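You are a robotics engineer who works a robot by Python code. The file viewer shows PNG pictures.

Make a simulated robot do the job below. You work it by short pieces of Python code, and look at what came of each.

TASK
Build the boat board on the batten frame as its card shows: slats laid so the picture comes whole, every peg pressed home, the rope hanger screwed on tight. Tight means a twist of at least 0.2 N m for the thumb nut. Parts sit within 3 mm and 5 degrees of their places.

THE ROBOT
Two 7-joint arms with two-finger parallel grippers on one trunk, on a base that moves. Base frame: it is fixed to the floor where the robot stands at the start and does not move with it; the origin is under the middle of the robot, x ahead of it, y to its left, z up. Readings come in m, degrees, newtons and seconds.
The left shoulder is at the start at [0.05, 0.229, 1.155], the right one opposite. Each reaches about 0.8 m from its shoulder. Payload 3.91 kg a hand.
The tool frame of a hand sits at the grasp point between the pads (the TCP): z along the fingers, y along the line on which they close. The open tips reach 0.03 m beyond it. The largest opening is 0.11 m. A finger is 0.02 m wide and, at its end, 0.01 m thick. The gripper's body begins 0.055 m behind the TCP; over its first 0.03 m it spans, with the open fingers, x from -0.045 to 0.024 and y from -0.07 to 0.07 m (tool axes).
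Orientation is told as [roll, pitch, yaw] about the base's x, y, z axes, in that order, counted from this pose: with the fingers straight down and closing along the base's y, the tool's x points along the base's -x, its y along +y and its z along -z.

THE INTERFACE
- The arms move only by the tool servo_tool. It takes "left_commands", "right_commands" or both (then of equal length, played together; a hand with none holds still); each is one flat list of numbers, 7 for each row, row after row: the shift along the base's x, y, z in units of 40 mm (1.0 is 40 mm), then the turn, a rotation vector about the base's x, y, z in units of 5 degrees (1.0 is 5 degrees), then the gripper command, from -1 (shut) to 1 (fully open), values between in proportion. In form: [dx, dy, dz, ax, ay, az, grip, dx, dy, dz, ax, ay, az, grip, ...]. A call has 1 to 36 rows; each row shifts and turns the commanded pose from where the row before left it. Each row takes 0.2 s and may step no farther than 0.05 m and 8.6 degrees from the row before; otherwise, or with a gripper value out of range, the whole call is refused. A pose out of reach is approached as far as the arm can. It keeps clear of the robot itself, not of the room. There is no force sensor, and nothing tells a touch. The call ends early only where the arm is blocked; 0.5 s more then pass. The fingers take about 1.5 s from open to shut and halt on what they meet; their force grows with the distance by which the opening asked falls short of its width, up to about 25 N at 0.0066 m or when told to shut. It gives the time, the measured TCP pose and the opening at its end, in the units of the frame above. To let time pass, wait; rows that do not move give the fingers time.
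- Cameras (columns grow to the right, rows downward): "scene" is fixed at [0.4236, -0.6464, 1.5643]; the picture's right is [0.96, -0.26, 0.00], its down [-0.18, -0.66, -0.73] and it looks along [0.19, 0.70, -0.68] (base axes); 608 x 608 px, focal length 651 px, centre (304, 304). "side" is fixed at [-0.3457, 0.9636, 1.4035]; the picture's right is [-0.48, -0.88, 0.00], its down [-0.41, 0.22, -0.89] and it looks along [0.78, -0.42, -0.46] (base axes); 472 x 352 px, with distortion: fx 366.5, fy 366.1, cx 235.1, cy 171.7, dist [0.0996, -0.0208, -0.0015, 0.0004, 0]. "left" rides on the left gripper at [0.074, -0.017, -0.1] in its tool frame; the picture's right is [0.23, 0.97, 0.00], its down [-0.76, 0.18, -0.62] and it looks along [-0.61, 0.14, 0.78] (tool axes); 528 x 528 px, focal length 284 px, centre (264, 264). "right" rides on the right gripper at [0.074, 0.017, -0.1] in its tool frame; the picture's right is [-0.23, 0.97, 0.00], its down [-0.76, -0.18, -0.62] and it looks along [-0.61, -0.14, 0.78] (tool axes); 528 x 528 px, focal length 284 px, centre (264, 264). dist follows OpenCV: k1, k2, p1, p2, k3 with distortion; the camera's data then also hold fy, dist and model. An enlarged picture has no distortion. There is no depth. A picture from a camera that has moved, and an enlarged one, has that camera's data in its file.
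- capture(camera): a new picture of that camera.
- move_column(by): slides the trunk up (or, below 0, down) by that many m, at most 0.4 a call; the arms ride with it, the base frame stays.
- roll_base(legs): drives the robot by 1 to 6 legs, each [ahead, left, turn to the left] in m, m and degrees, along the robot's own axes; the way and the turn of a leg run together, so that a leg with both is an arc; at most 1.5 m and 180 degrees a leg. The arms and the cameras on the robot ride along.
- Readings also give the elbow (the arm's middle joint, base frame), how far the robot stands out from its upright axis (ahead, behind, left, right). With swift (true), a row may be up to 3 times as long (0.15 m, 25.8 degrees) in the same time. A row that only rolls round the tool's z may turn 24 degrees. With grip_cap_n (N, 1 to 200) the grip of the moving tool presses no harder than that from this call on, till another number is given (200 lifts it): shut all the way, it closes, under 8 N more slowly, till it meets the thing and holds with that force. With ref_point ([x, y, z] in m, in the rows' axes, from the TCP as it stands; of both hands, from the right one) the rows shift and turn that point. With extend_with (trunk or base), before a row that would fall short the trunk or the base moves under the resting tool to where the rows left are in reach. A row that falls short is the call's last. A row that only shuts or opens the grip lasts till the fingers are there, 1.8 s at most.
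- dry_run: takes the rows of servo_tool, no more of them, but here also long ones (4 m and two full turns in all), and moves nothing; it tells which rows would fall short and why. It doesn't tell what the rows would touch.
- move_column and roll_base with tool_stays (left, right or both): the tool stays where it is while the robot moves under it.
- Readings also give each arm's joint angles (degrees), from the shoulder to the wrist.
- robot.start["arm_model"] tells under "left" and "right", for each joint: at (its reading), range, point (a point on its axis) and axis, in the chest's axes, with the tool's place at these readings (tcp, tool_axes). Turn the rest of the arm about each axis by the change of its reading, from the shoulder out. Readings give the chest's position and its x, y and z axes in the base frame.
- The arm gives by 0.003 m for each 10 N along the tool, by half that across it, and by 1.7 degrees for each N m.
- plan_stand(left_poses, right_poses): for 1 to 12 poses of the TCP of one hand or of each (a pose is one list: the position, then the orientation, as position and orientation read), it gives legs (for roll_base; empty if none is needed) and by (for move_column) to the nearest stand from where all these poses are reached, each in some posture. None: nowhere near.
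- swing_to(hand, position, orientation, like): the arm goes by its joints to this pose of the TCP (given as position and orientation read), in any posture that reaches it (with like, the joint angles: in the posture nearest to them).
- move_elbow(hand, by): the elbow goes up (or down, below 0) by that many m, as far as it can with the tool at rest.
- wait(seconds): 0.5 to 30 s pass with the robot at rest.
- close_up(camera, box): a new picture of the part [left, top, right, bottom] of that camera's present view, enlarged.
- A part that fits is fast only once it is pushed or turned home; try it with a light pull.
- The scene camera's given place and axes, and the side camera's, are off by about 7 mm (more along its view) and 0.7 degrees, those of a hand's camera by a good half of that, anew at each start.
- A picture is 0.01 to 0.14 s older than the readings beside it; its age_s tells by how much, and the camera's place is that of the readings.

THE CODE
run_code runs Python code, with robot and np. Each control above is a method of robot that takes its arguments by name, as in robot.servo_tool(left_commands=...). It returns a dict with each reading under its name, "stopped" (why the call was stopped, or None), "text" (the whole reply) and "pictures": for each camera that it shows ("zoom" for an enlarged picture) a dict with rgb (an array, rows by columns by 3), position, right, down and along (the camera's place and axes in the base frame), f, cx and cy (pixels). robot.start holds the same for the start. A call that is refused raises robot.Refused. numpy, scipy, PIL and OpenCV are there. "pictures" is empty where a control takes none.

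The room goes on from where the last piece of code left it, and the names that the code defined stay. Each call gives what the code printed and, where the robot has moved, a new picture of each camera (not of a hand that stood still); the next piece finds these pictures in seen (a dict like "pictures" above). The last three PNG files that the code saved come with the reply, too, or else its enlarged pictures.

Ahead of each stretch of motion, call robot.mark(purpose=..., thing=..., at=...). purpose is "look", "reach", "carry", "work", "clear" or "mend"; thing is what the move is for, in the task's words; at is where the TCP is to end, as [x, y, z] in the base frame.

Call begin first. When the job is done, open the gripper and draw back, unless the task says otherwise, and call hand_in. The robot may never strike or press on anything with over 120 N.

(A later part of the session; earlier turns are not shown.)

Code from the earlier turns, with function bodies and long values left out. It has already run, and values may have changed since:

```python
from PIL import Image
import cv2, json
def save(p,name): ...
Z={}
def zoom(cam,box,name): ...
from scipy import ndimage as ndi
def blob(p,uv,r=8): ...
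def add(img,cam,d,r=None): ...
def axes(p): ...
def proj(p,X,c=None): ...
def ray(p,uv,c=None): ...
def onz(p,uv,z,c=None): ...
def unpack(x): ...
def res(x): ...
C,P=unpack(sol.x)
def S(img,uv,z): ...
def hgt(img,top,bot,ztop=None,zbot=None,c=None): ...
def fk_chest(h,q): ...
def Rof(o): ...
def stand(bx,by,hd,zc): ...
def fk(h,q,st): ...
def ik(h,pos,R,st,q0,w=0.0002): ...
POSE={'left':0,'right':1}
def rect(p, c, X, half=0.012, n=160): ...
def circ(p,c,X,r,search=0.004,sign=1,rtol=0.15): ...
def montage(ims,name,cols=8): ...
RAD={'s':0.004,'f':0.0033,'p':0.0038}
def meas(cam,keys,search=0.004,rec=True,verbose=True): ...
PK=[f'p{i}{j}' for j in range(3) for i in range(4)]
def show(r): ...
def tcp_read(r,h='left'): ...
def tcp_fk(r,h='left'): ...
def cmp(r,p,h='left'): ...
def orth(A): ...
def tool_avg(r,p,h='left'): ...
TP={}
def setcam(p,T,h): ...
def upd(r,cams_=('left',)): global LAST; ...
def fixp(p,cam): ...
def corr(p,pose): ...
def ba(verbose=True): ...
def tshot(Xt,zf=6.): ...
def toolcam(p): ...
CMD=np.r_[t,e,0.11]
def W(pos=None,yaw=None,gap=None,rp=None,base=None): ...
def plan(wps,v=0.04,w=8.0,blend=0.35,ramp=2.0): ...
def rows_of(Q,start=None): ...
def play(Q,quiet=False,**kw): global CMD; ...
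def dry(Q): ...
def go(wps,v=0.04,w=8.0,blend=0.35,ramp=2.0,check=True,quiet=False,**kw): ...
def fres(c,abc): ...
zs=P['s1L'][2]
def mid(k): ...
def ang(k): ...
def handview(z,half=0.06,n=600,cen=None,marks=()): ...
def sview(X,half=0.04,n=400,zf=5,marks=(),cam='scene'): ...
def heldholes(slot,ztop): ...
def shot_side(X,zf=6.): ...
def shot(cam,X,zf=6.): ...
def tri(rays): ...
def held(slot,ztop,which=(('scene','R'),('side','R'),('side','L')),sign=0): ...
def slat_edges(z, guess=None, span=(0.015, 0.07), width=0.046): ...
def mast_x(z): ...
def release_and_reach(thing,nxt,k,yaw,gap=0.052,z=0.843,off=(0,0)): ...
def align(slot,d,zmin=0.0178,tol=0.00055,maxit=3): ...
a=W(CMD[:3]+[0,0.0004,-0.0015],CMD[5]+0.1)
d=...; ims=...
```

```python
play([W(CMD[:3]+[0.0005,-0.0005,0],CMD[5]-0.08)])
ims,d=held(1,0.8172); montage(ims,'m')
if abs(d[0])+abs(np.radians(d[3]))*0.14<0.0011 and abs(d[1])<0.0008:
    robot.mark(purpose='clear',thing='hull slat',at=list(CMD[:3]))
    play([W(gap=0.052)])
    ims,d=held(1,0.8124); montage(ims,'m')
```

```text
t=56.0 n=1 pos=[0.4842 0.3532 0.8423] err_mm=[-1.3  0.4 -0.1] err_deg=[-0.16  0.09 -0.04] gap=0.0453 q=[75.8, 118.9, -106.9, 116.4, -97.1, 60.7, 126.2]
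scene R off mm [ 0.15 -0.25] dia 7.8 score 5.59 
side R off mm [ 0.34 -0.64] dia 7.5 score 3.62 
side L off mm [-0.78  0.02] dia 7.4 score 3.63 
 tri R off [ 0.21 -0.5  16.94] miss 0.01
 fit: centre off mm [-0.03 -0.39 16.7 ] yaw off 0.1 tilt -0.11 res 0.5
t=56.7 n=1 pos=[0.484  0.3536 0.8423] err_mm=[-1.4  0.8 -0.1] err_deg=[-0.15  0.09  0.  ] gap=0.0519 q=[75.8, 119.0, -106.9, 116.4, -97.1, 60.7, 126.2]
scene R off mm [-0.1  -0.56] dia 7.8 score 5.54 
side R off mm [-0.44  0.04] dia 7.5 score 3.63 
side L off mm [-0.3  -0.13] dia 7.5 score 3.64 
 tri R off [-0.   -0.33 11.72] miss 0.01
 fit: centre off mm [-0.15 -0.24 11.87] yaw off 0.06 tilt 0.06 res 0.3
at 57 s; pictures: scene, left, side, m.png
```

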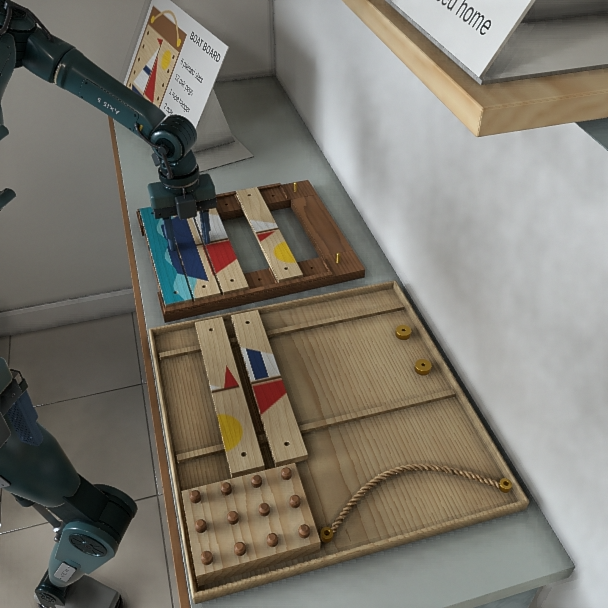

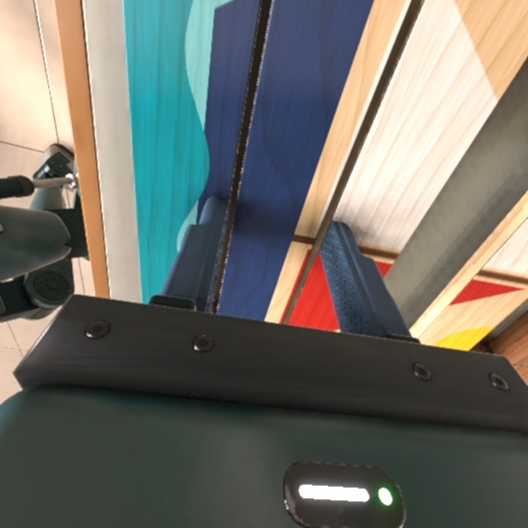

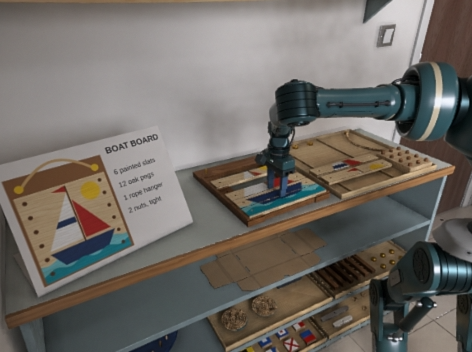

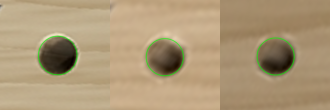

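```python
def reach_slat(nxt,k,yaw,gap=0.052,z=0.843,off=(0,0)):
    c=mid(k)[:2]+off
    robot.mark(purpose='reach',thing=nxt,at=[c[0],c[1],0.832])
    r=go([W(CMD[:3]+[0,0,0.04]),W([c[0],c[1],0.88],yaw,gap),W([c[0],c[1],z],yaw,gap)],blend=0.45,w=8.4)
    print('edges',np.round(np.array(slat_edges(zs))*[1000,1,1000,1000],2))
    t,R=TP[POSE['left']]
    mk=[t+R@np.array([sx*0.01,sy*(gap/2+d),0]) for sx in(-1,1) for sy in(-1,1) for d in (0,0.01)]
    montage([handview(zs,marks=mk)],'m')
CMD[:3]+=[-0.0004,0.0005,0]
reach_slat('striped sail slat','s3',90.07)
```

```text
t=62.2 n=25 pos=[0.5444 0.0012 0.8424] err_mm=[-0.2  0.6 -0.6] err_deg=[ 0.08 -0.02 -0.16] gap=0.0519 q=[76.9, 59.0, -95.5, 104.7, -101.1, 75.7, -7.3]
edges [  0.1  -0.1 -23.   23.1]
at 62 s; pictures: scene, left, side, m.png
```

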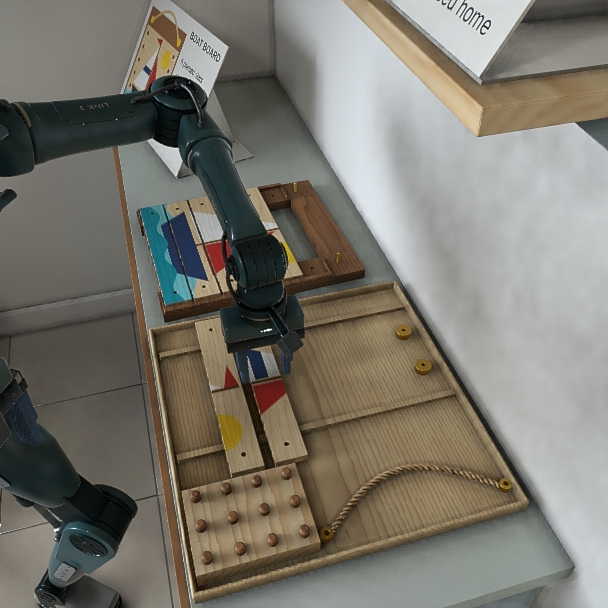

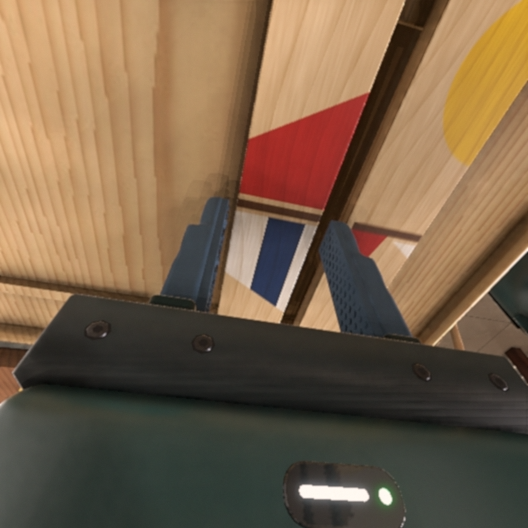

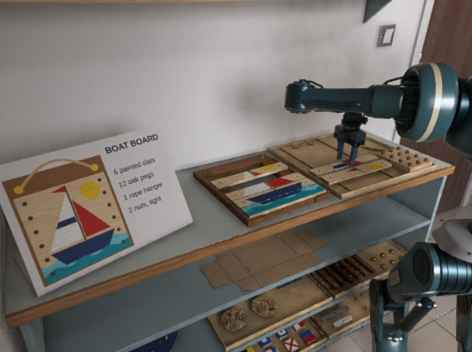

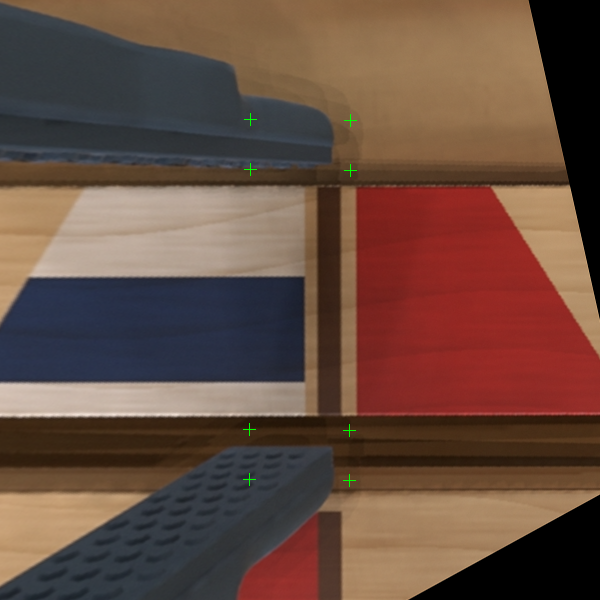

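```python
r=play(list(plan([W(CMD[:3]+[0,-0.0007,-0.0105])],v=0.01,ramp=1)))
r=play([W(gap=0.0)])
print(slat_edges(zs)); montage([handview(zs,n=400)],'a')
assert 0.042<r['left_finger_gap']<0.047
zg=TP[POSE['left']][0][2]; print('depth',zs-(zg-0.03))
f=mid('f3')[:2]+[0,0.0005]
robot.mark(purpose='carry',thing='striped sail slat',at=[f[0],f[1],0.843])
r=go([W(CMD[:3]+[0,0,0.05]),W(np.r_[f[0],f[1],0.885],92.66),W(np.r_[f,0.847],92.66)],blend=0.45,w=8.4)
ims,d=held(3,0.821); montage(ims,'m')
```

```text
t=63.0 n=3 pos=[0.5448 0.0023 0.8332] err_mm=[0.3 2.3 0.7] err_deg=[ 0.2  -0.05 -0.13] gap=0.0519 q=[75.9, 58.6, -95.9, 104.0, -101.9, 74.7, -7.2]
t=63.9 n=1 pos=[0.5441 0.002  0.8324] err_mm=[-0.4  2.  -0.1] err_deg=[ 0.19 -0.07 -0.14] gap=0.0451 q=[75.7, 58.5, -95.9, 103.9, -102.0, 74.6, -7.2]
(np.float64(2.5673907444456745e-16), np.float64(-0.14999999999999836), np.float64(-0.023099999999999746), np.float64(0.023000000000001575))
depth 0.0037053283916340662
t=66.9 n=13 pos=[0.583  0.3588 0.8461] err_mm=[-1.   0.6 -0.9] err_deg=[ 0.24  0.14 -0.21] gap=0.0451 q=[73.1, 104.4, -99.3, 95.8, -88.4, 64.3, -61.3]
scene R off mm [-1.57 -1.09] dia 7.7 score 5.3 
side R off mm [-2.91  0.93] dia 7.4 score 3.55 
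side L off mm [-2.47  0.34] dia 7.4 score 3.45 
 tri R off [-1.35 -0.21 19.72] miss 0.08
 fit: centre off mm [-1.55 -0.13 19.93] yaw off 0.09 tilt 0.1 res 0.4
at 67 s; pictures: scene, left, side, a.png, m.png
```

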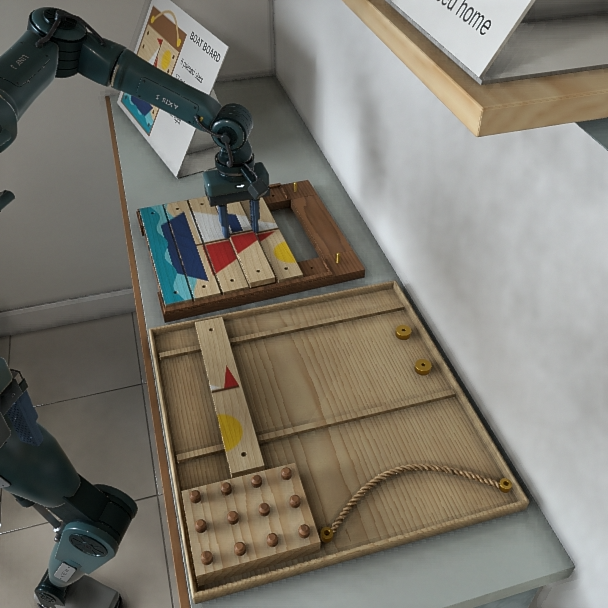

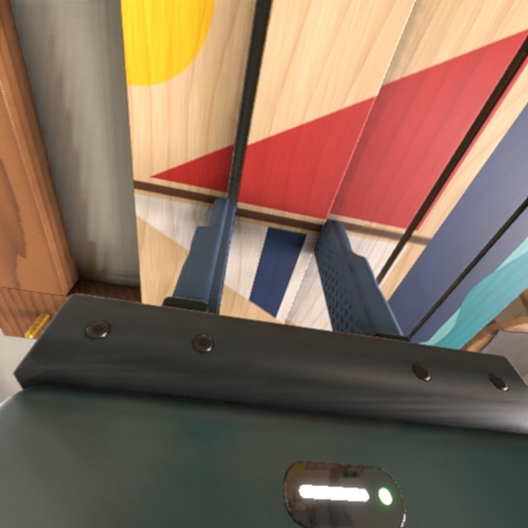

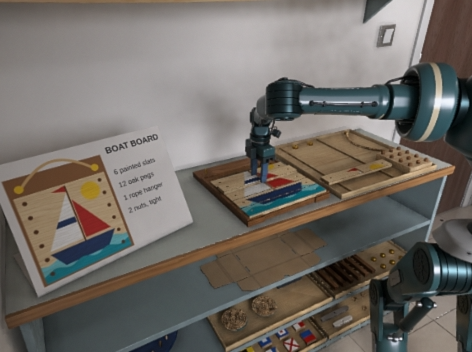

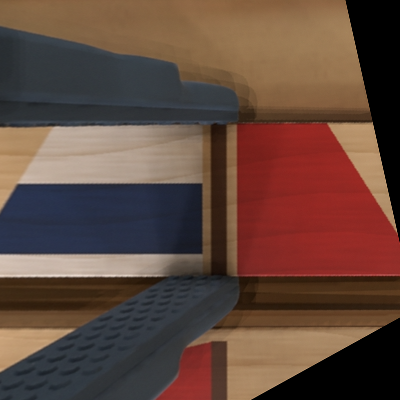

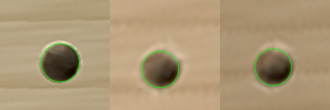

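```python
a=W(CMD[:3]+[0.0013,0.0001,-0.0012],CMD[5]-0.05)
play([a,W(a[:3]+[0,0,-0.002],base=a)])
ims,d=held(3,0.8172); montage(ims,'m')
def okdrop(d): return abs(d[0])+abs(np.radians(d[3]))*0.14<0.001 and abs(d[1])<0.00075
if okdrop(d):
    robot.mark(purpose='clear',thing='striped sail slat',at=list(CMD[:3]))
    play([W(gap=0.052)])
    ims,d=held(3,0.8124); montage(ims,'m')
```

```text
t=67.7 n=2 pos=[0.5849 0.3584 0.8429] err_mm=[-0.4  0.2 -0.9] err_deg=[ 0.2   0.14 -0.18] gap=0.0451 q=[73.0, 103.8, -99.6, 95.2, -88.2, 63.8, -61.5]
scene R off mm [ 0.45 -0.32] dia 7.8 score 5.28 
side R off mm [ 0.28 -0.5 ] dia 7.4 score 3.3 
side L off mm [ 1.04 -0.61] dia 7.5 score 3.61 
 tri R off [ 0.45 -0.54 16.82] miss 0.1
 fit: centre off mm [ 0.48 -0.44 16.98] yaw off -0.02 tilt 0.07 res 0.5
t=68.5 n=1 pos=[0.5846 0.3587 0.8428] err_mm=[-0.6  0.4 -1. ] err_deg=[ 0.22  0.16 -0.18] gap=0.052 q=[72.9, 103.8, -99.6, 95.2, -88.2, 63.8, -61.5]
scene R off mm [ 0.13 -0.5 ] dia 7.8 score 5.23 
side R off mm [-0.24 -0.04] dia 7.1 score 3.43 
side L off mm [-0.67 -0.2 ] dia 7.4 score 3.58 
 tri R off [ 0.23 -0.36 11.77] miss 0.05
 fit: centre off mm [-0.21 -0.29 11.89] yaw off 0.2 tilt 0.05 res 0.3
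at 69 s; pictures: scene, left, side, m.png
```

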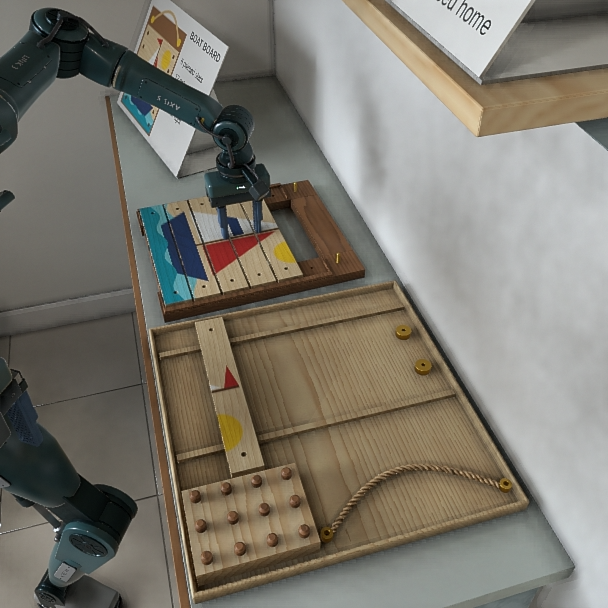

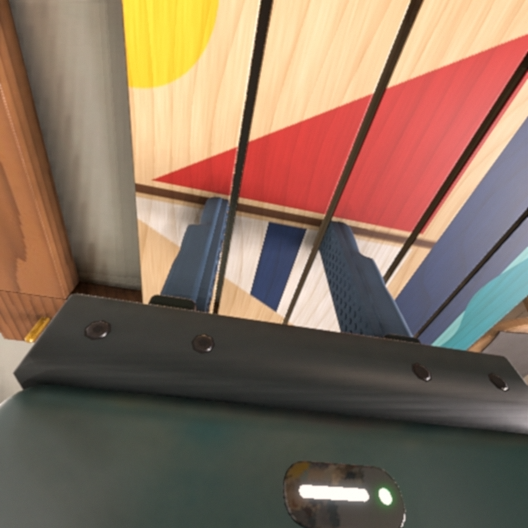

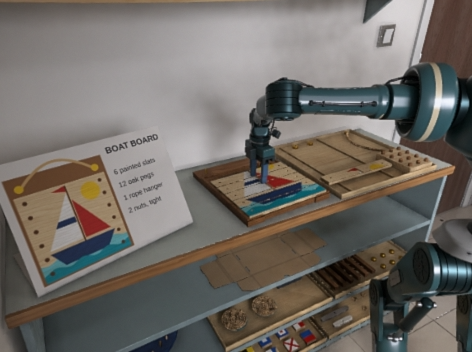

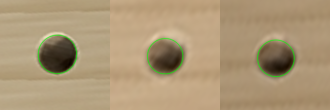

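```python
CMD[:3]+=[-0.0003,0.0008,-0.0004]
c=mid('s2')[:2]+[0,-0.0005]
robot.mark(purpose='reach',thing='flag slat',at=[c[0],c[1],0.832])
r=go([W(CMD[:3]+[0,0,0.04]),W([c[0],c[1],0.88],90.15,0.056),W([c[0],c[1],0.8318],90.15,0.056)],blend=0.45,w=8.4)
e=slat_edges(zs); print(e); assert abs(e[0])<0.002
r=play([W(gap=0.0)])
print(slat_edges(zs)); montage([handview(zs,n=400)],'a')
assert 0.042<r['left_finger_gap']<0.047
zg=TP[POSE['left']][0][2]; print('depth',zs-(zg-0.03))
f=mid('f5')[:2]+[0.0005,0.0005]
robot.mark(purpose='carry',thing='flag slat',at=[f[0],f[1],0.843])
r=go([W(CMD[:3]+[0,0,0.05]),W(np.r_[f[0],f[1],0.885],92.66),W(np.r_[f,zg+0.0152],92.66)],blend=0.45,w=8.4)
ims,d=held(5,0.821); montage(ims,'m')
```

```text
t=71.7 n=14 pos=[ 0.4828 -0.0005  0.8312] err_mm=[-0.7 -0.5 -0.6] err_deg=[ 0.14 -0.18  0.14] gap=0.056 q=[72.8, 59.1, -95.8, 115.5, -107.5, 75.7, 4.8]
(np.float64(2.5673907444456745e-16), np.float64(0.20000000000000195), np.float64(-0.022999999999999743), np.float64(0.023000000000001575))
t=72.8 n=1 pos=[ 0.4827 -0.0001  0.8312] err_mm=[-0.8 -0.2 -0.6] err_deg=[ 0.09 -0.18  0.16] gap=0.0451 q=[72.7, 59.2, -95.7, 115.6, -107.5, 75.7, 4.8]
(np.float64(-0.000199999999999749), np.float64(0.2500000000000018), np.float64(-0.02319999999999975), np.float64(0.02280000000000157))
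depth 0.004865268950683621
t=76.3 n=15 pos=[0.6845 0.3639 0.8464] err_mm=[0.1 1.1 0. ] err_deg=[ 0.35  0.05 -0.22] gap=0.0451 q=[68.4, 87.1, -90.8, 66.9, -82.2, 69.2, -73.8]
scene R off mm [-0.76  2.96] dia 7.7 score 5.3 
side R off mm [-0.63  1.48] dia 7.1 score 3.1 
side L off mm [3.04 1.17] dia 7.5 score 3.45 
 tri R off [-1.07  1.98 21.11] miss 0.25
 fit: centre off mm [-0.09  2.06 21.47] yaw off -0.45 tilt 0.16 res 1.3
at 76 s; pictures: scene, left, side, a.png, m.png
```

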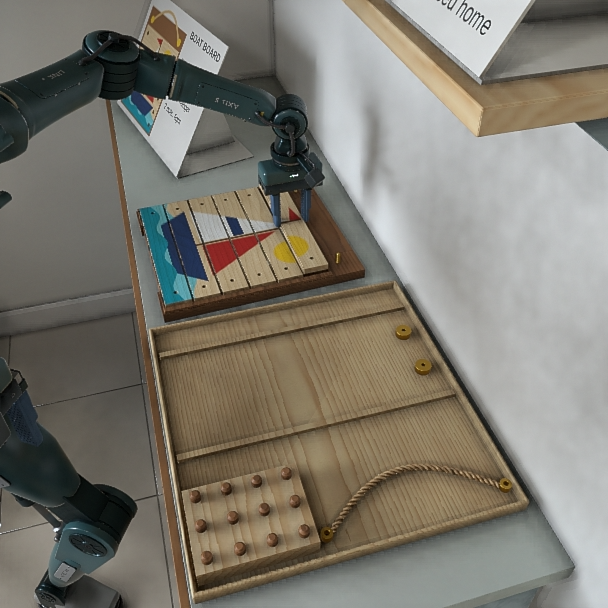

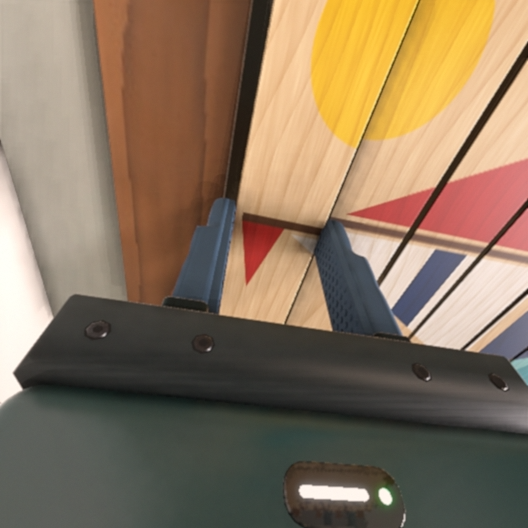

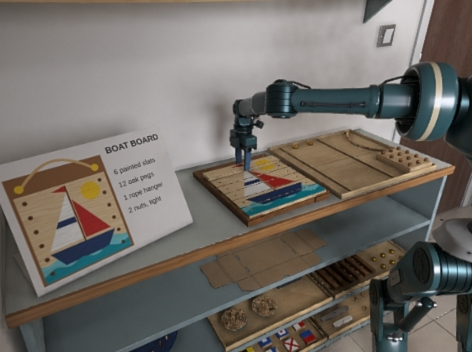

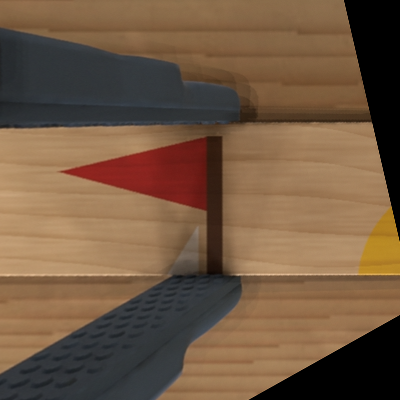

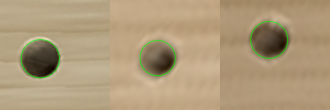

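```python
a=W(CMD[:3]+[0.0001,-0.0018,-0.0018],CMD[5]+0.3)
play([a,W(a[:3]+[0,0,-0.0022],base=a)])
ims,d=held(5,0.8175); montage(ims,'m')
if okdrop(d):
    robot.mark(purpose='clear',thing='flag slat',at=list(CMD[:3]))
    play([W(gap=0.052)])
    ims,d=held(5,0.8124); montage(ims,'m')
```

```text
t=77.1 n=2 pos=[0.6848 0.3607 0.8432] err_mm=[ 0.4 -0.3  0.8] err_deg=[ 0.31  0.03 -0.01] gap=0.0451 q=[68.1, 86.8, -90.9, 67.0, -82.2, 68.7, -72.8]
scene R off mm [ 0.34 -1.18] dia 7.7 score 5.45 
side R off mm [-0.07 -0.66] dia 7.3 score 3.18 
side L off mm [ 1.18 -1.67] dia 7.3 score 3.47 
 tri R off [ 0.48 -1.02 16.84] miss 0.05
 fit: centre off mm [ 0.09 -1.01 17.4 ] yaw off 0.18 tilt 0.25 res 1.1
at 77 s; pictures: scene, left, side, m.png
```

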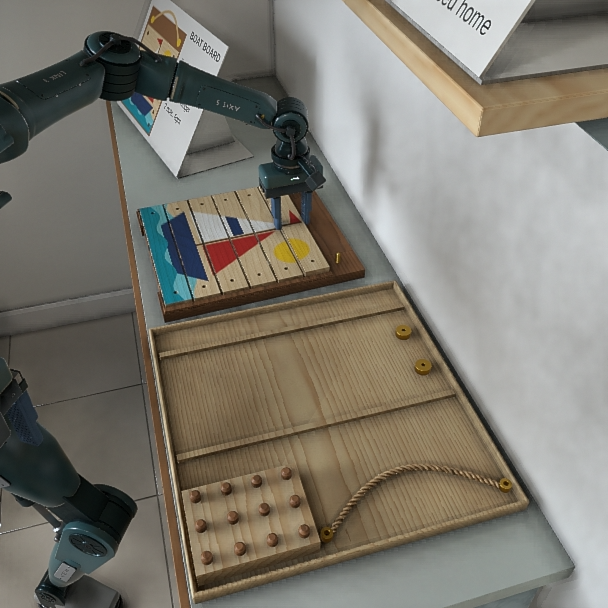

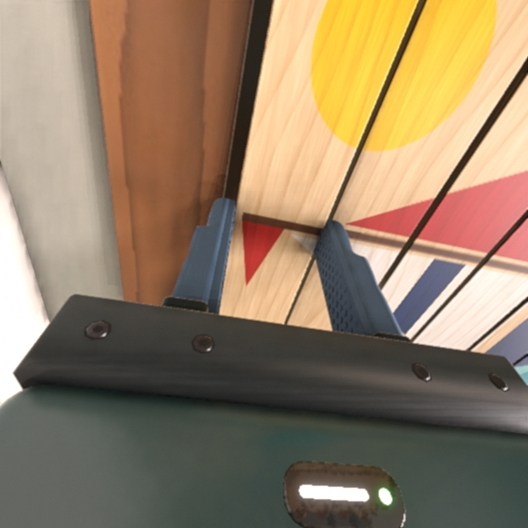

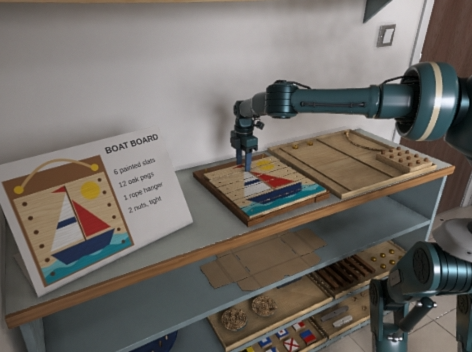

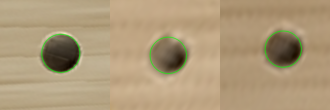

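```python
play([W(CMD[:3]+[0,0.0006,0])])
ims,d=held(5,0.8175); montage(ims,'m')
if okdrop(d):
    robot.mark(purpose='clear',thing='flag slat',at=list(CMD[:3]))
    play([W(gap=0.052)])
    ims,d=held(5,0.8124); montage(ims,'m')
```

```text
t=77.4 n=1 pos=[0.685  0.3608 0.8428] err_mm=[ 0.5 -0.8  0.4] err_deg=[ 0.33  0.06 -0.01] gap=0.0451 q=[68.0, 86.7, -90.9, 66.9, -82.2, 68.7, -72.8]
scene R off mm [ 0.4  -1.53] dia 7.6 score 5.23 
side R off mm [-0.57 -0.11] dia 7.4 score 3.06 
side L off mm [ 0.79 -1.21] dia 7.5 score 3.49 
 tri R off [ 0.67 -0.94 16.46] miss 0.06
 fit: centre off mm [ 0.37 -0.92 16.98] yaw off 0.13 tilt 0.23 res 1.0
at 77 s; pictures: scene, side, m.png
```

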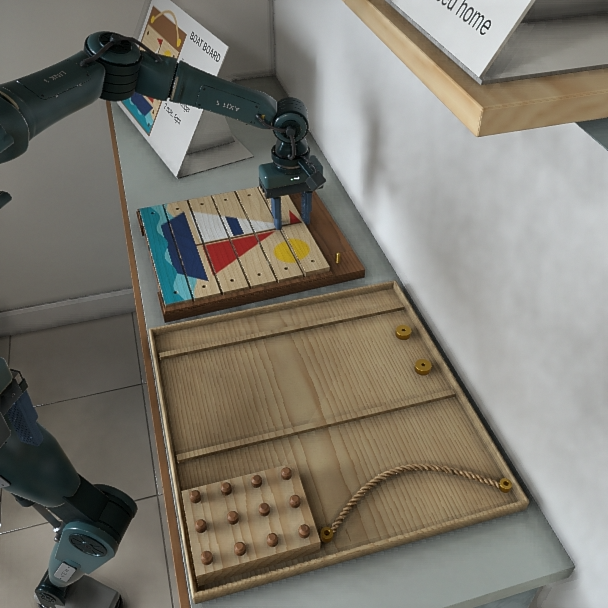

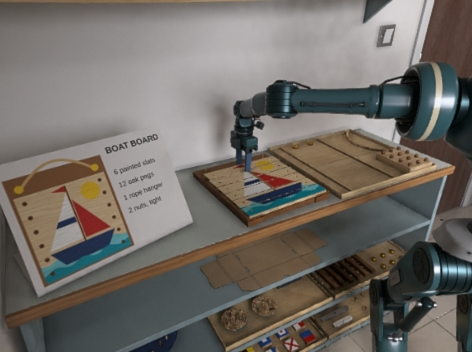

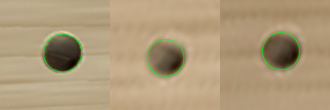

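```python
play([W(CMD[:3]+[-0.0002,0.0006,0.0002])])
ims,d=held(5,0.8175); montage(ims,'m')
if okdrop(d):
    robot.mark(purpose='clear',thing='flag slat',at=list(CMD[:3]))
    play([W(gap=0.052)])
    ims,d=held(5,0.8124); montage(ims,'m')
```

```text
t=77.8 n=1 pos=[0.6844 0.3619 0.8432] err_mm=[ 0.2 -0.3  0.6] err_deg=[0.35 0.03 0.01] gap=0.0451 q=[68.1, 86.7, -90.9, 66.7, -82.1, 68.8, -73.0]
scene R off mm [ 0.6  -0.43] dia 7.7 score 5.31 
side R off mm [0.33 0.05] dia 7.3 score 3.21 
side L off mm [ 1.88 -0.88] dia 7.4 score 3.34 
 tri R off [ 0.77 -0.26 16.87] miss 0.01
 fit: centre off mm [ 0.58 -0.23 17.41] yaw off 0.08 tilt 0.24 res 1.0
t=78.4 n=1 pos=[0.6845 0.362  0.8434] err_mm=[ 0.2 -0.2  0.7] err_deg=[0.35 0.02 0.02] gap=0.0523 q=[68.1, 86.7, -90.9, 66.7, -82.1, 68.8, -73.0]
scene R off mm [-0.05  0.2 ] dia 7.7 score 5.1 
side R off mm [-0.45  0.35] dia 7.1 score 3.1 
side L off mm [-0.53  0.31] dia 7.4 score 3.23 
 tri R off [-0.01  0.13 11.87] miss 0.12
 fit: centre off mm [-0.19  0.17 11.89] yaw off 0.08 tilt 0.01 res 0.6
at 78 s; pictures: scene, left, side, m.png
```

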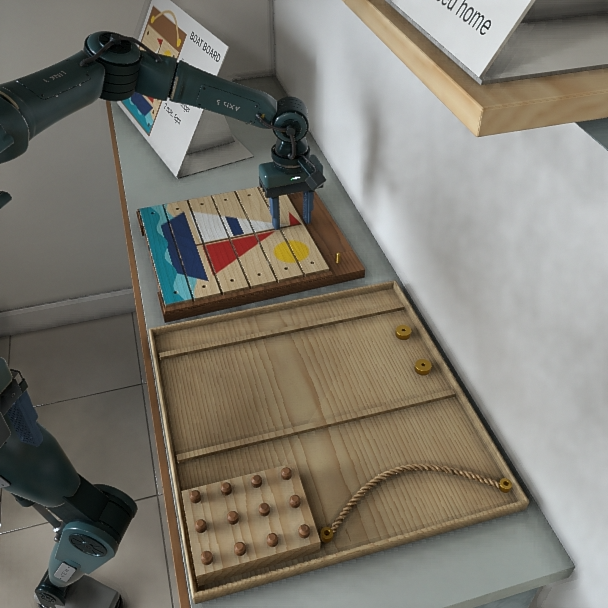

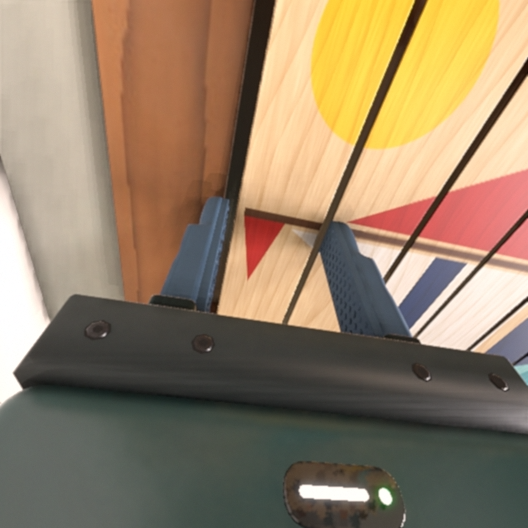

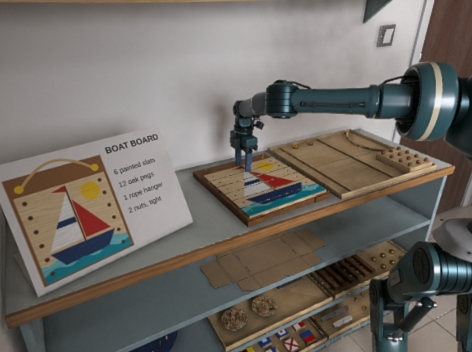

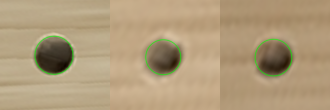

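```python
pa=shot('side',P['p11']); Z['sidepegs']=pa
pb=shot('scene',P['p02']+[0.015,0,-0.01]); Z['scpegs']=pb
Image.fromarray(cv2.resize(pa['rgb'],None,fx=2,fy=2,interpolation=cv2.INTER_CUBIC)).save('a.png'); save(pb,'b.png')
X,m=tri([ray(Z['R0pegs'],(70.5,150.5),C['right']),ray(Z['pegs'],(62.5,497.5),C['scene'])]); print('block corner',X,m)
X,m=tri([ray(Z['R0pegs'],(402.5,362.5),C['right']),ray(Z['pegs'],(437.5,69.5),C['scene'])]); print('block corner',X,m)
for k in PK: print(k,P[k])
# vertical cut through a peg as the side camera sees it
def vcut(p,c,X,half=0.02,n=400):
    o,d=ray(p,proj(p,X,c),c); u=np.cross(d,[0,0,1]); u/=np.linalg.norm(u)
    s=(np.arange(n)-(n-1)/2)*(2*half/n)
    G=X+s[None,:,None]*u-s[:,None,None]*np.array([0,0,1.])
    uv=proj(p,G.reshape(-1,3),c).reshape(n,n,2)-.5
    return cv2.remap(p['rgb'],uv[...,0].astype('f'),uv[...,1].astype('f'),cv2.INTER_CUBIC)
montage([vcut(pa,C['side'],P['p00']-[0,0,0.01]),vcut(pb,C['scene'],P['p02']-[0,0,0.01])],'c')
```

```text
block corner [ 0.3947 -0.2767  0.8118] 0.00027570233288134365
block corner [ 0.5461 -0.1617  0.8122] 8.621403574942774e-05
p00 [ 0.4098 -0.1776  0.8253]
p10 [ 0.4498 -0.1775  0.8253]
p20 [ 0.4898 -0.1775  0.8253]
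p30 [ 0.5298 -0.1775  0.8253]
p01 [ 0.4098 -0.2195  0.8253]
p11 [ 0.4499 -0.2195  0.8253]
p21 [ 0.4899 -0.2194  0.8253]
p31 [ 0.5299 -0.2194  0.8253]
p02 [ 0.4099 -0.2616  0.8253]
p12 [ 0.4499 -0.2615  0.8253]
p22 [ 0.4899 -0.2615  0.8253]
p32 [ 0.53   -0.2614  0.8253]
at 78 s; pictures: a.png, b.png, c.png
```

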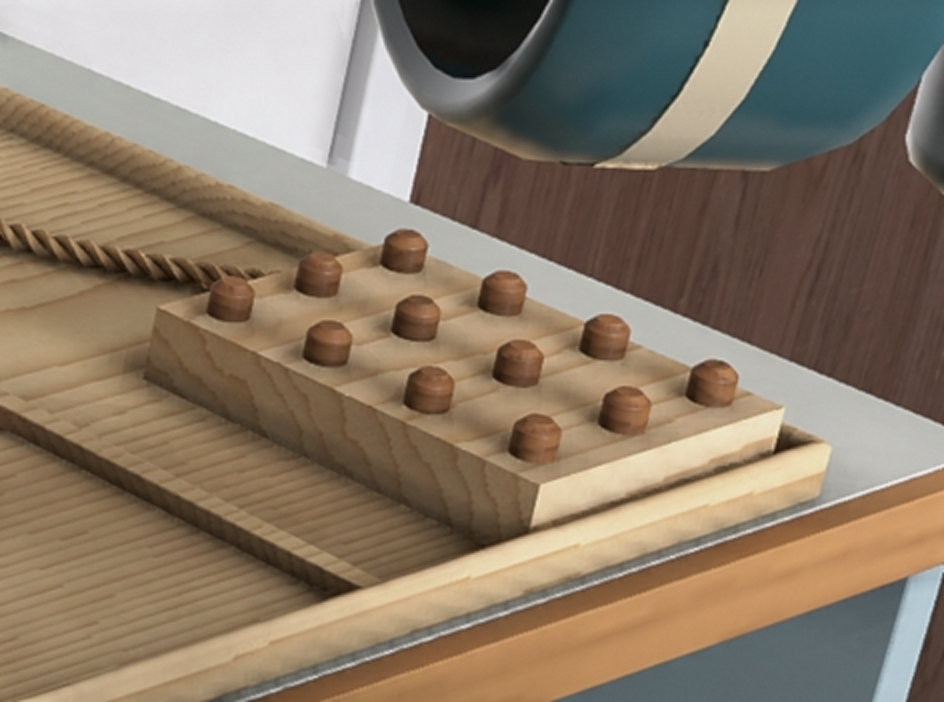

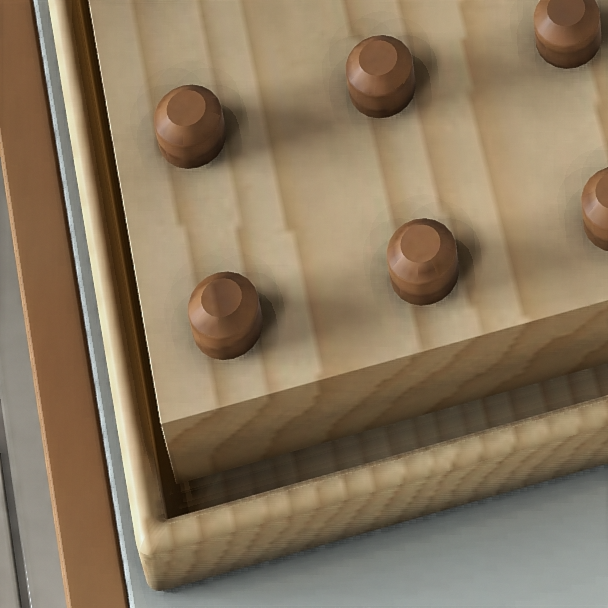

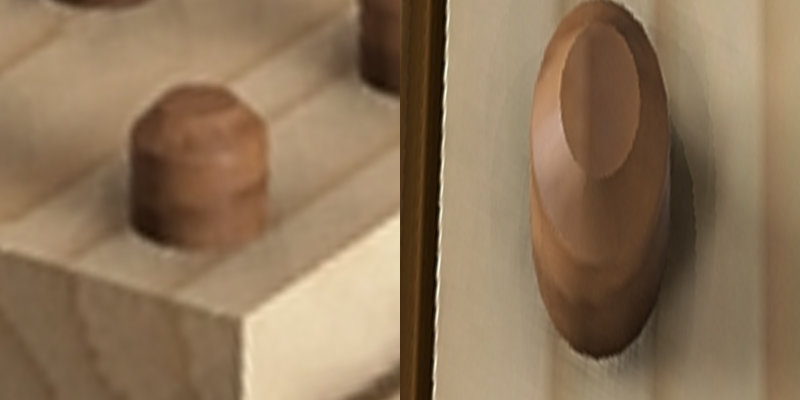

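```python
ZP=0.8453
YAWP=90.0
c=P['p30']
robot.mark(purpose='reach',thing='peg',at=[c[0],c[1],ZP])
r=go([W(CMD[:3]+[0,0,0.04]),W([c[0],c[1],0.895],YAWP,0.028),W([c[0],c[1],ZP],YAWP,0.028)],blend=0.45,v=0.045)
ims,o=meas('left',['p20','p31','p21','p10','p11'],rec=False)
p=tshot([0,0,0.025]); save(p,'a.png')
montage(ims,'m')
# all twelve holes of the laid slats
for i in range(6):
    for e in 'LR':
        X=P[f'f{i}{e}']+[0,0,0.0118]; pp=shot('scene',X); Y,R,sc,v=circ(pp,C['scene'],X,0.0038,0.004,sign=0,rtol=0.06)
        P[f't{i}{e}']=Y; print(i,e,np.round((Y-X)[:2]*1000,2),round(R*2000,1),round(sc,1))
```

```text
t=82.2 n=17 pos=[ 0.5296 -0.1761  0.8463] err_mm=[-0.2  1.4  1. ] err_deg=[ 0.14 -0.07 -0.04] gap=0.0282 q=[74.9, 27.2, -88.1, 78.8, -102.3, 82.7, -2.3]
left p20 [ 0.4895 -0.1768  0.8253] [-0.3  0.7] 8.0 3.417
left p31 [ 0.5296 -0.2188  0.8253] [-0.3  0.6] 7.9 2.959
left p21 [ 0.4895 -0.2188  0.8253] [-0.3  0.6] 8.0 3.336
left p10 [ 0.4495 -0.1768  0.8253] [-0.3  0.8] 8.0 3.867
left p11 [ 0.4495 -0.2188  0.8253] [-0.3  0.7] 7.9 4.105
0 L [0.3  0.79] 8.1 3.8
0 R [-0.03  0.49] 7.8 4.5
1 L [1.06 3.5 ] 7.9 0.8
1 R [-0.06 -0.29] 7.8 5.6
2 L [2.26 3.22] 7.1 1.0
2 R [-2.11  2.73] 7.0 1.7
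3 L [4.36 1.33] 8.1 1.9
3 R [ 3.91 -2.1 ] 7.2 0.8
4 L [-0.31  0.06] 7.6 4.7
4 R [0.13 0.07] 7.7 5.2
5 L [-0.2  0.4] 7.6 4.8
5 R [0.06 0.5 ] 7.7 5.0
at 82 s; pictures: scene, left, side, a.png, m.png
```

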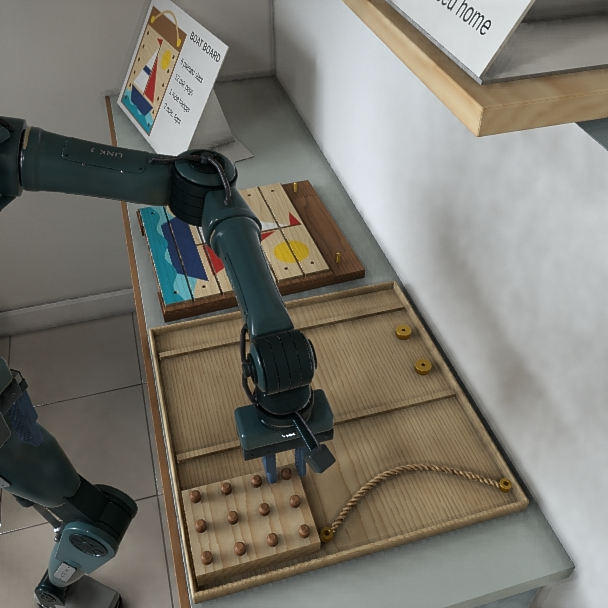

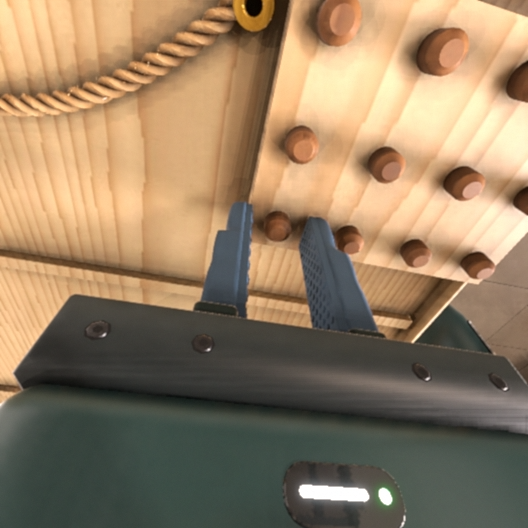

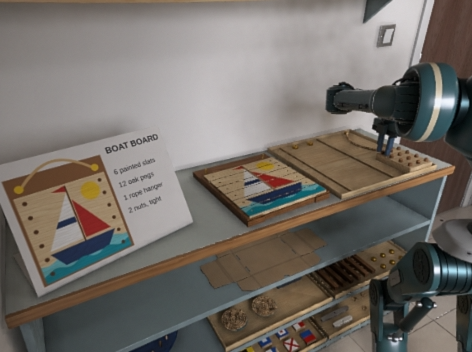

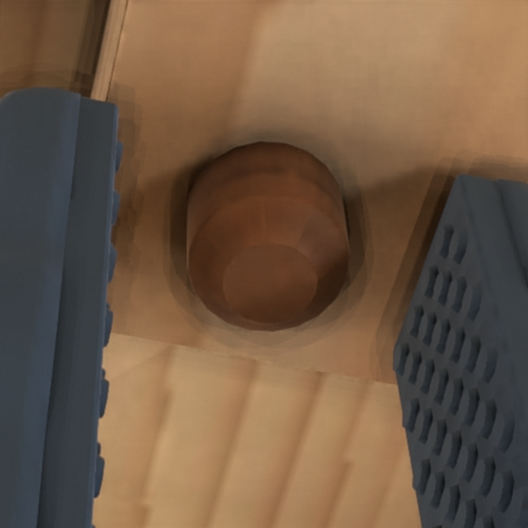

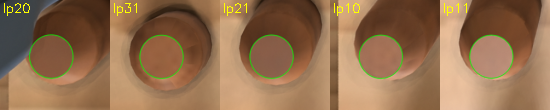

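```python
for k,dd in dict(t1L=(-0.25,-0.25),t2L=(0.2,-0.26),t2R=(-0.16,-0.24),t3L=(-0.6,-0.45),t3R=(0.13,-0.5)).items():
    P[k]=P['f'+k[1:]]+[dd[0]/1000,dd[1]/1000,0.0118]
RAD['t']=0.0038
r=play([W(gap=0.0)])
def pegtop_tool(hz):
    t,R=TP[POSE['left']]; X=t+R@np.array([0,0,hz]); p=shot('left',X)
    Y,Rr,sc,v=circ(p,C['left'],X,0.004,0.004,sign=0,rtol=0.03)
    return R.T@(Y-t),Rr,sc,v
print(pegtop_tool(0.021)[:3])
h=P['t5R']
robot.mark(purpose='carry',thing='peg',at=[h[0],h[1],0.846])
r=go([W(CMD[:3]+[0,0,0.034]),W(CMD[:3]+[0,0,0.062]),W([h[0],h[1],0.905]),W([h[0],h[1],0.875])],blend=0.45,v=0.045)
print(pegtop_tool(0.021)[:3])
pa=tshot([0,0,0.042]); pb=shot('scene',h+[0,0,0.015]); pc=shot('side',h+[0,0,0.015])
save(pa,'a.png');save(pb,'b.png');Image.fromarray(cv2.resize(pc['rgb'],None,fx=2,fy=2,interpolation=cv2.INTER_CUBIC)).save('c.png')
```

```text
t=82.9 n=1 pos=[ 0.5298 -0.1762  0.8462] err_mm=[-0.1  1.3  0.9] err_deg=[ 0.1  -0.11 -0.07] gap=0.0126 q=[74.9, 27.2, -88.1, 78.8, -102.4, 82.6, -2.4]
(array([ 0.0005, -0.    ,  0.021 ]), np.float64(0.004006392458004048), np.float64(2.216776322421751))
t=86.1 n=14 pos=[0.6905 0.2374 0.8754] err_mm=[ 0.8 -0.6  0.4] err_deg=[ 0.16 -0.13 -0.1 ] gap=0.0126 q=[69.6, 79.4, -82.2, 77.5, -91.2, 77.2, -56.7]
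(array([0.   , 0.   , 0.021]), np.float64(0.004401558618468706), np.float64(3.1702697724112197))
at 86 s; pictures: scene, left, side, a.png, b.png, c.png
```

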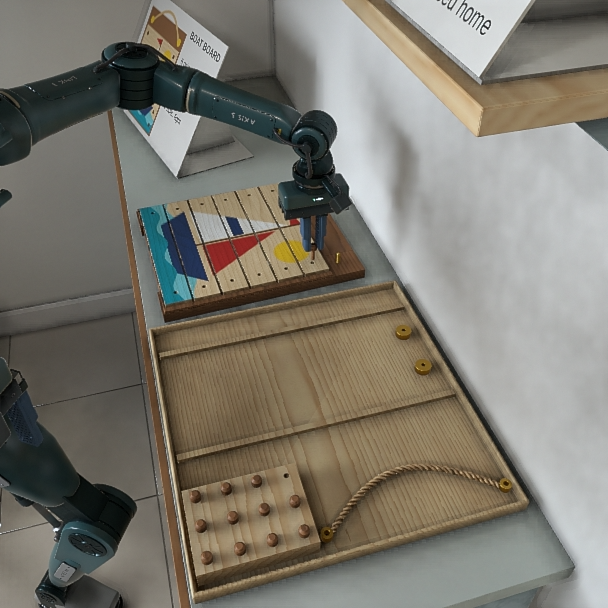

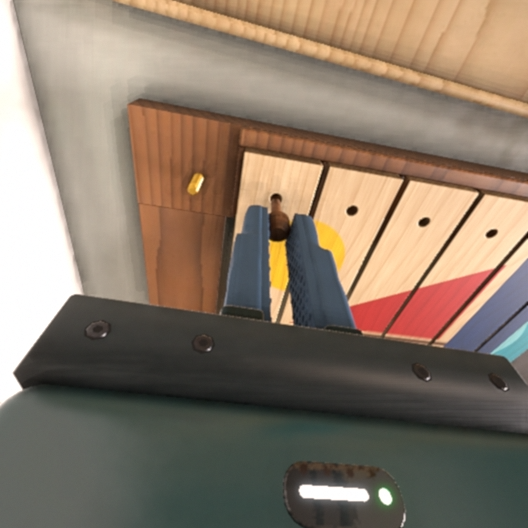

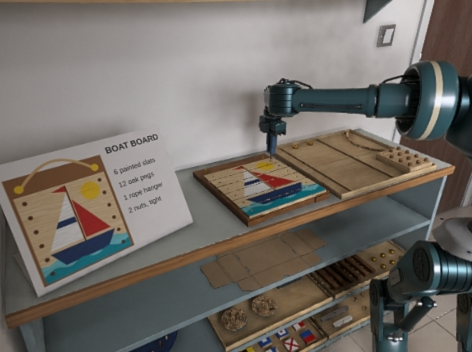

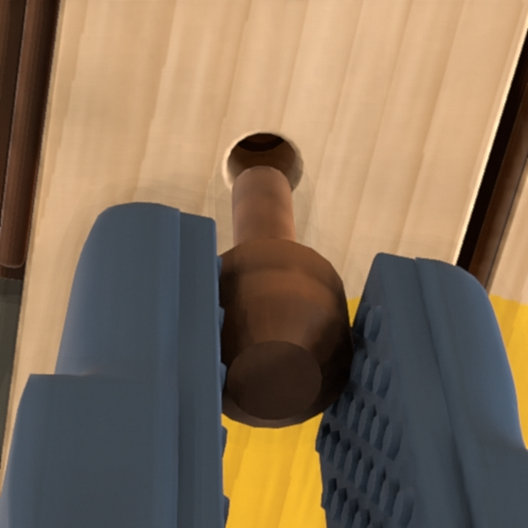

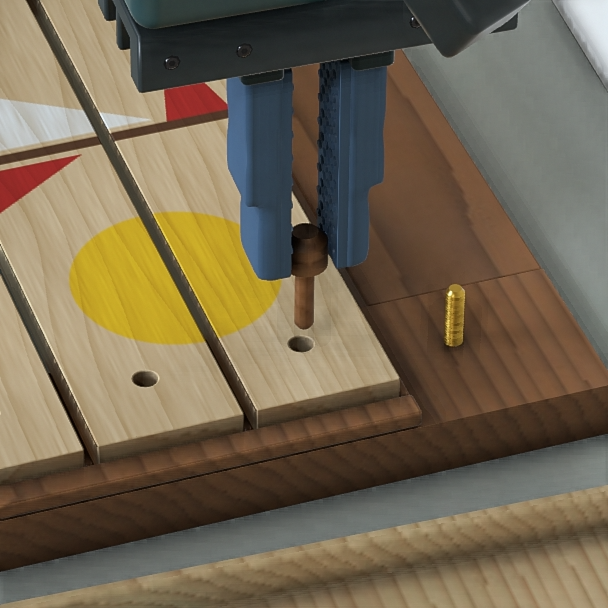

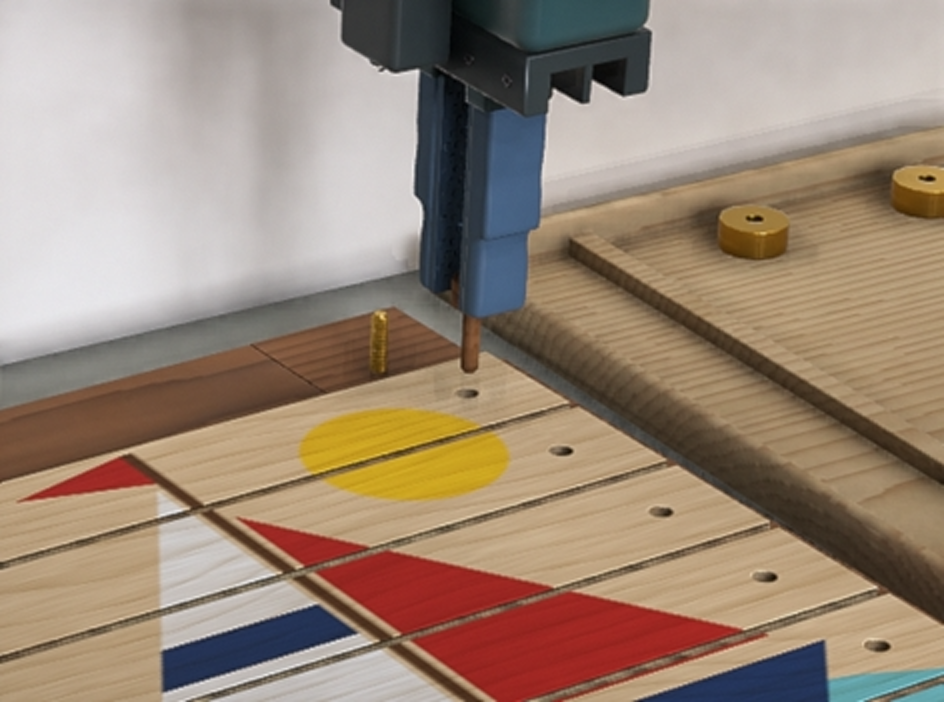

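```python
def vgrid(p,c,X,ss,zz):
    o,d=ray(p,proj(p,X,c),c); u=np.cross(d,[0,0,1]); u/=np.linalg.norm(u)
    G=X+ss[None,:,None]*u+zz[:,None,None]*np.array([0,0,1.])
    uv=proj(p,G.reshape(-1,3),c).reshape(len(zz),len(ss),2)-.5
    return cv2.remap(p['rgb'],uv[...,0].astype('f'),uv[...,1].astype('f'),cv2.INTER_CUBIC),u
def rod(cam,X,z0,z1,width=0.0057,search=0.004,slope=3.0):
    p=shot(cam,X+[0,0,(z0+z1)/2]); ss=np.arange(-0.012,0.01201,0.0001); zz=np.linspace(z0,z1,20)
    im,u=vgrid(p,C[cam],X,ss,zz)
    g=np.linalg.norm(ndi.gaussian_filter1d(im.astype(float),2.5,axis=1,order=1),axis=2)**.7
    k=int(round(width/0.0001)); best=(-1,)
    for a in np.radians(np.arange(-slope,slope+.01,0.25)):
        pr=np.mean([np.interp(ss+a*(z-z0),ss,g[i]) for i,z in enumerate(zz)],0)
        for kk in(k-3,k-1,k+1,k+3):
            s=np.sqrt(pr[:-kk]*pr[kk:]); cc=ss[:-kk]+kk*0.00005; s=s*(np.abs(cc)<search); j=s.argmax()
            if s[j]>best[0]: best=(s[j],a,cc[j],kk)
    sc,a,c0,kk=best
    zv=np.arange(z1+0.008,-0.006,-0.0001)[:340]; zv=np.linspace(z1+0.008,z1+0.008-0.034,340)
    v,_=vgrid(p,C[cam],X,ss,zv)
    for z in(z0,z1):
        for e in(-1,1): cv2.drawMarker(v,(int(round((c0+a*(z-z0)+e*kk*0.00005-ss[0])/0.0001)),int(round((zv[0]-z)/0.0001))),(0,255,0),cv2.MARKER_CROSS,8,1)
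    cv2.line(v,(120,0),(120,340),(255,0,0),1)
    return c0,np.degrees(a),kk/10,sc,u,v
def pegoff(k,z0,z1,verbose=True):
    X=np.r_[P['f'+k[1:]][:2]*0.6+P[k][:2]*0.4,P[k][2]]
    o=[rod(c,X,z0,z1) for c in('scene','side')]
    d=np.linalg.solve(np.array([x[4][:2] for x in o]),[x[0] for x in o])
    tl=np.linalg.solve(np.array([x[4][:2] for x in o]),[x[1] for x in o])
    if verbose: print(k,'shank off mm',np.round(d*1000,2),'tilt',np.round(tl,1),[(round(x[0]*1000,2),x[1].round(1),x[2],round(x[3],2)) for x in o])
    return d,o,[x[5] for x in o]
d,o,ims=pegoff('t5R',0.011,0.022); montage(ims,'a')
ims,oo=meas('left',['t5R','t4R','t3R','t2R'],rec=False); montage(ims,'m')
```

```text
t5R shank off mm [ 0.68 -0.84] tilt [ 0. -0.] [(np.float64(0.9), np.float64(0.0), 5.8, np.float64(7.48)), (np.float64(0.3), np.float64(0.0), 5.6, np.float64(4.33))]
left t5R [0.6898 0.2379 0.8122] [ 0.1 -0.1] 7.7 0.338
left t4R [0.6405 0.235  0.8122] [ 0.6 -0.3] 7.2 0.426
left t3R [0.5905 0.2325 0.8122] [0.6 0.1] 7.8 0.42
left t2R [0.5412 0.2304 0.8122] [1.6 0.1] 7.1 0.435
at 86 s; pictures: a.png, m.png
```

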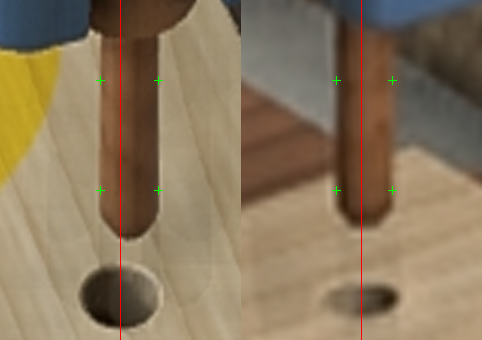

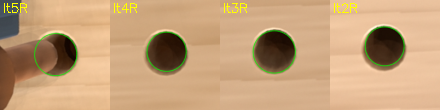

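```python
robot.mark(purpose='work',thing='peg',at=[h[0],h[1],0.846])
a=W(CMD[:3]+[-0.0005,0.0006,-0.005])
z_h=TP[POSE['left']][0][2]; dz=0.8457-z_h+0.005
r=play([a]+[W(a[:3]+[0,0,dz*s],base=a) for s in(0.3,0.55,0.75,0.9,1.0)])
print(pegtop_tool(0.021)[:3])
def pegz(k,zguess=0.8255):
    # peg top from the scene camera, taking the peg as standing in its hole
    X=np.r_[P['f'+k[1:]][:2],zguess]; p=shot('scene',X)
    Y,R,sc,v=circ(p,C['scene'],X,0.004,0.006,sign=0,rtol=0.03)
    o,d=ray(p,proj(p,Y,C['scene']),C['scene']); Q,m=tri([(o,d),(X,np.array([0,0,1.]))])
    return (Q[2]-0.8122)*1000,m*2000,R*2000,sc,v
print(pegz('t5R')[:4])
pa=tshot([0,0,0.03]); pb=shot('scene',h+[0,0,0.01]); pc=shot('side',h+[0,0,0.01])
save(pa,'a.png');save(pb,'b.png');Image.fromarray(cv2.resize(pc['rgb'],None,fx=2,fy=2,interpolation=cv2.INTER_CUBIC)).save('c.png')
```

```text
t=87.5 n=6 pos=[0.6903 0.238  0.8517] err_mm=[ 1.1 -0.6  6.5] err_deg=[ 0.12 -0.25  0.05] gap=0.0126 q=[66.8, 78.2, -83.1, 75.8, -90.9, 73.4, -57.1]
(array([-0.0001,  0.0001,  0.021 ]), np.float64(0.00440594152877056), np.float64(2.8217296782785874))
(np.float64(14.110907628994362), np.float64(6.02406328129873), np.float64(8.255111838931269), np.float64(1.5413683616742264))
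at 87 s; pictures: scene, left, side, a.png, b.png, c.png
```

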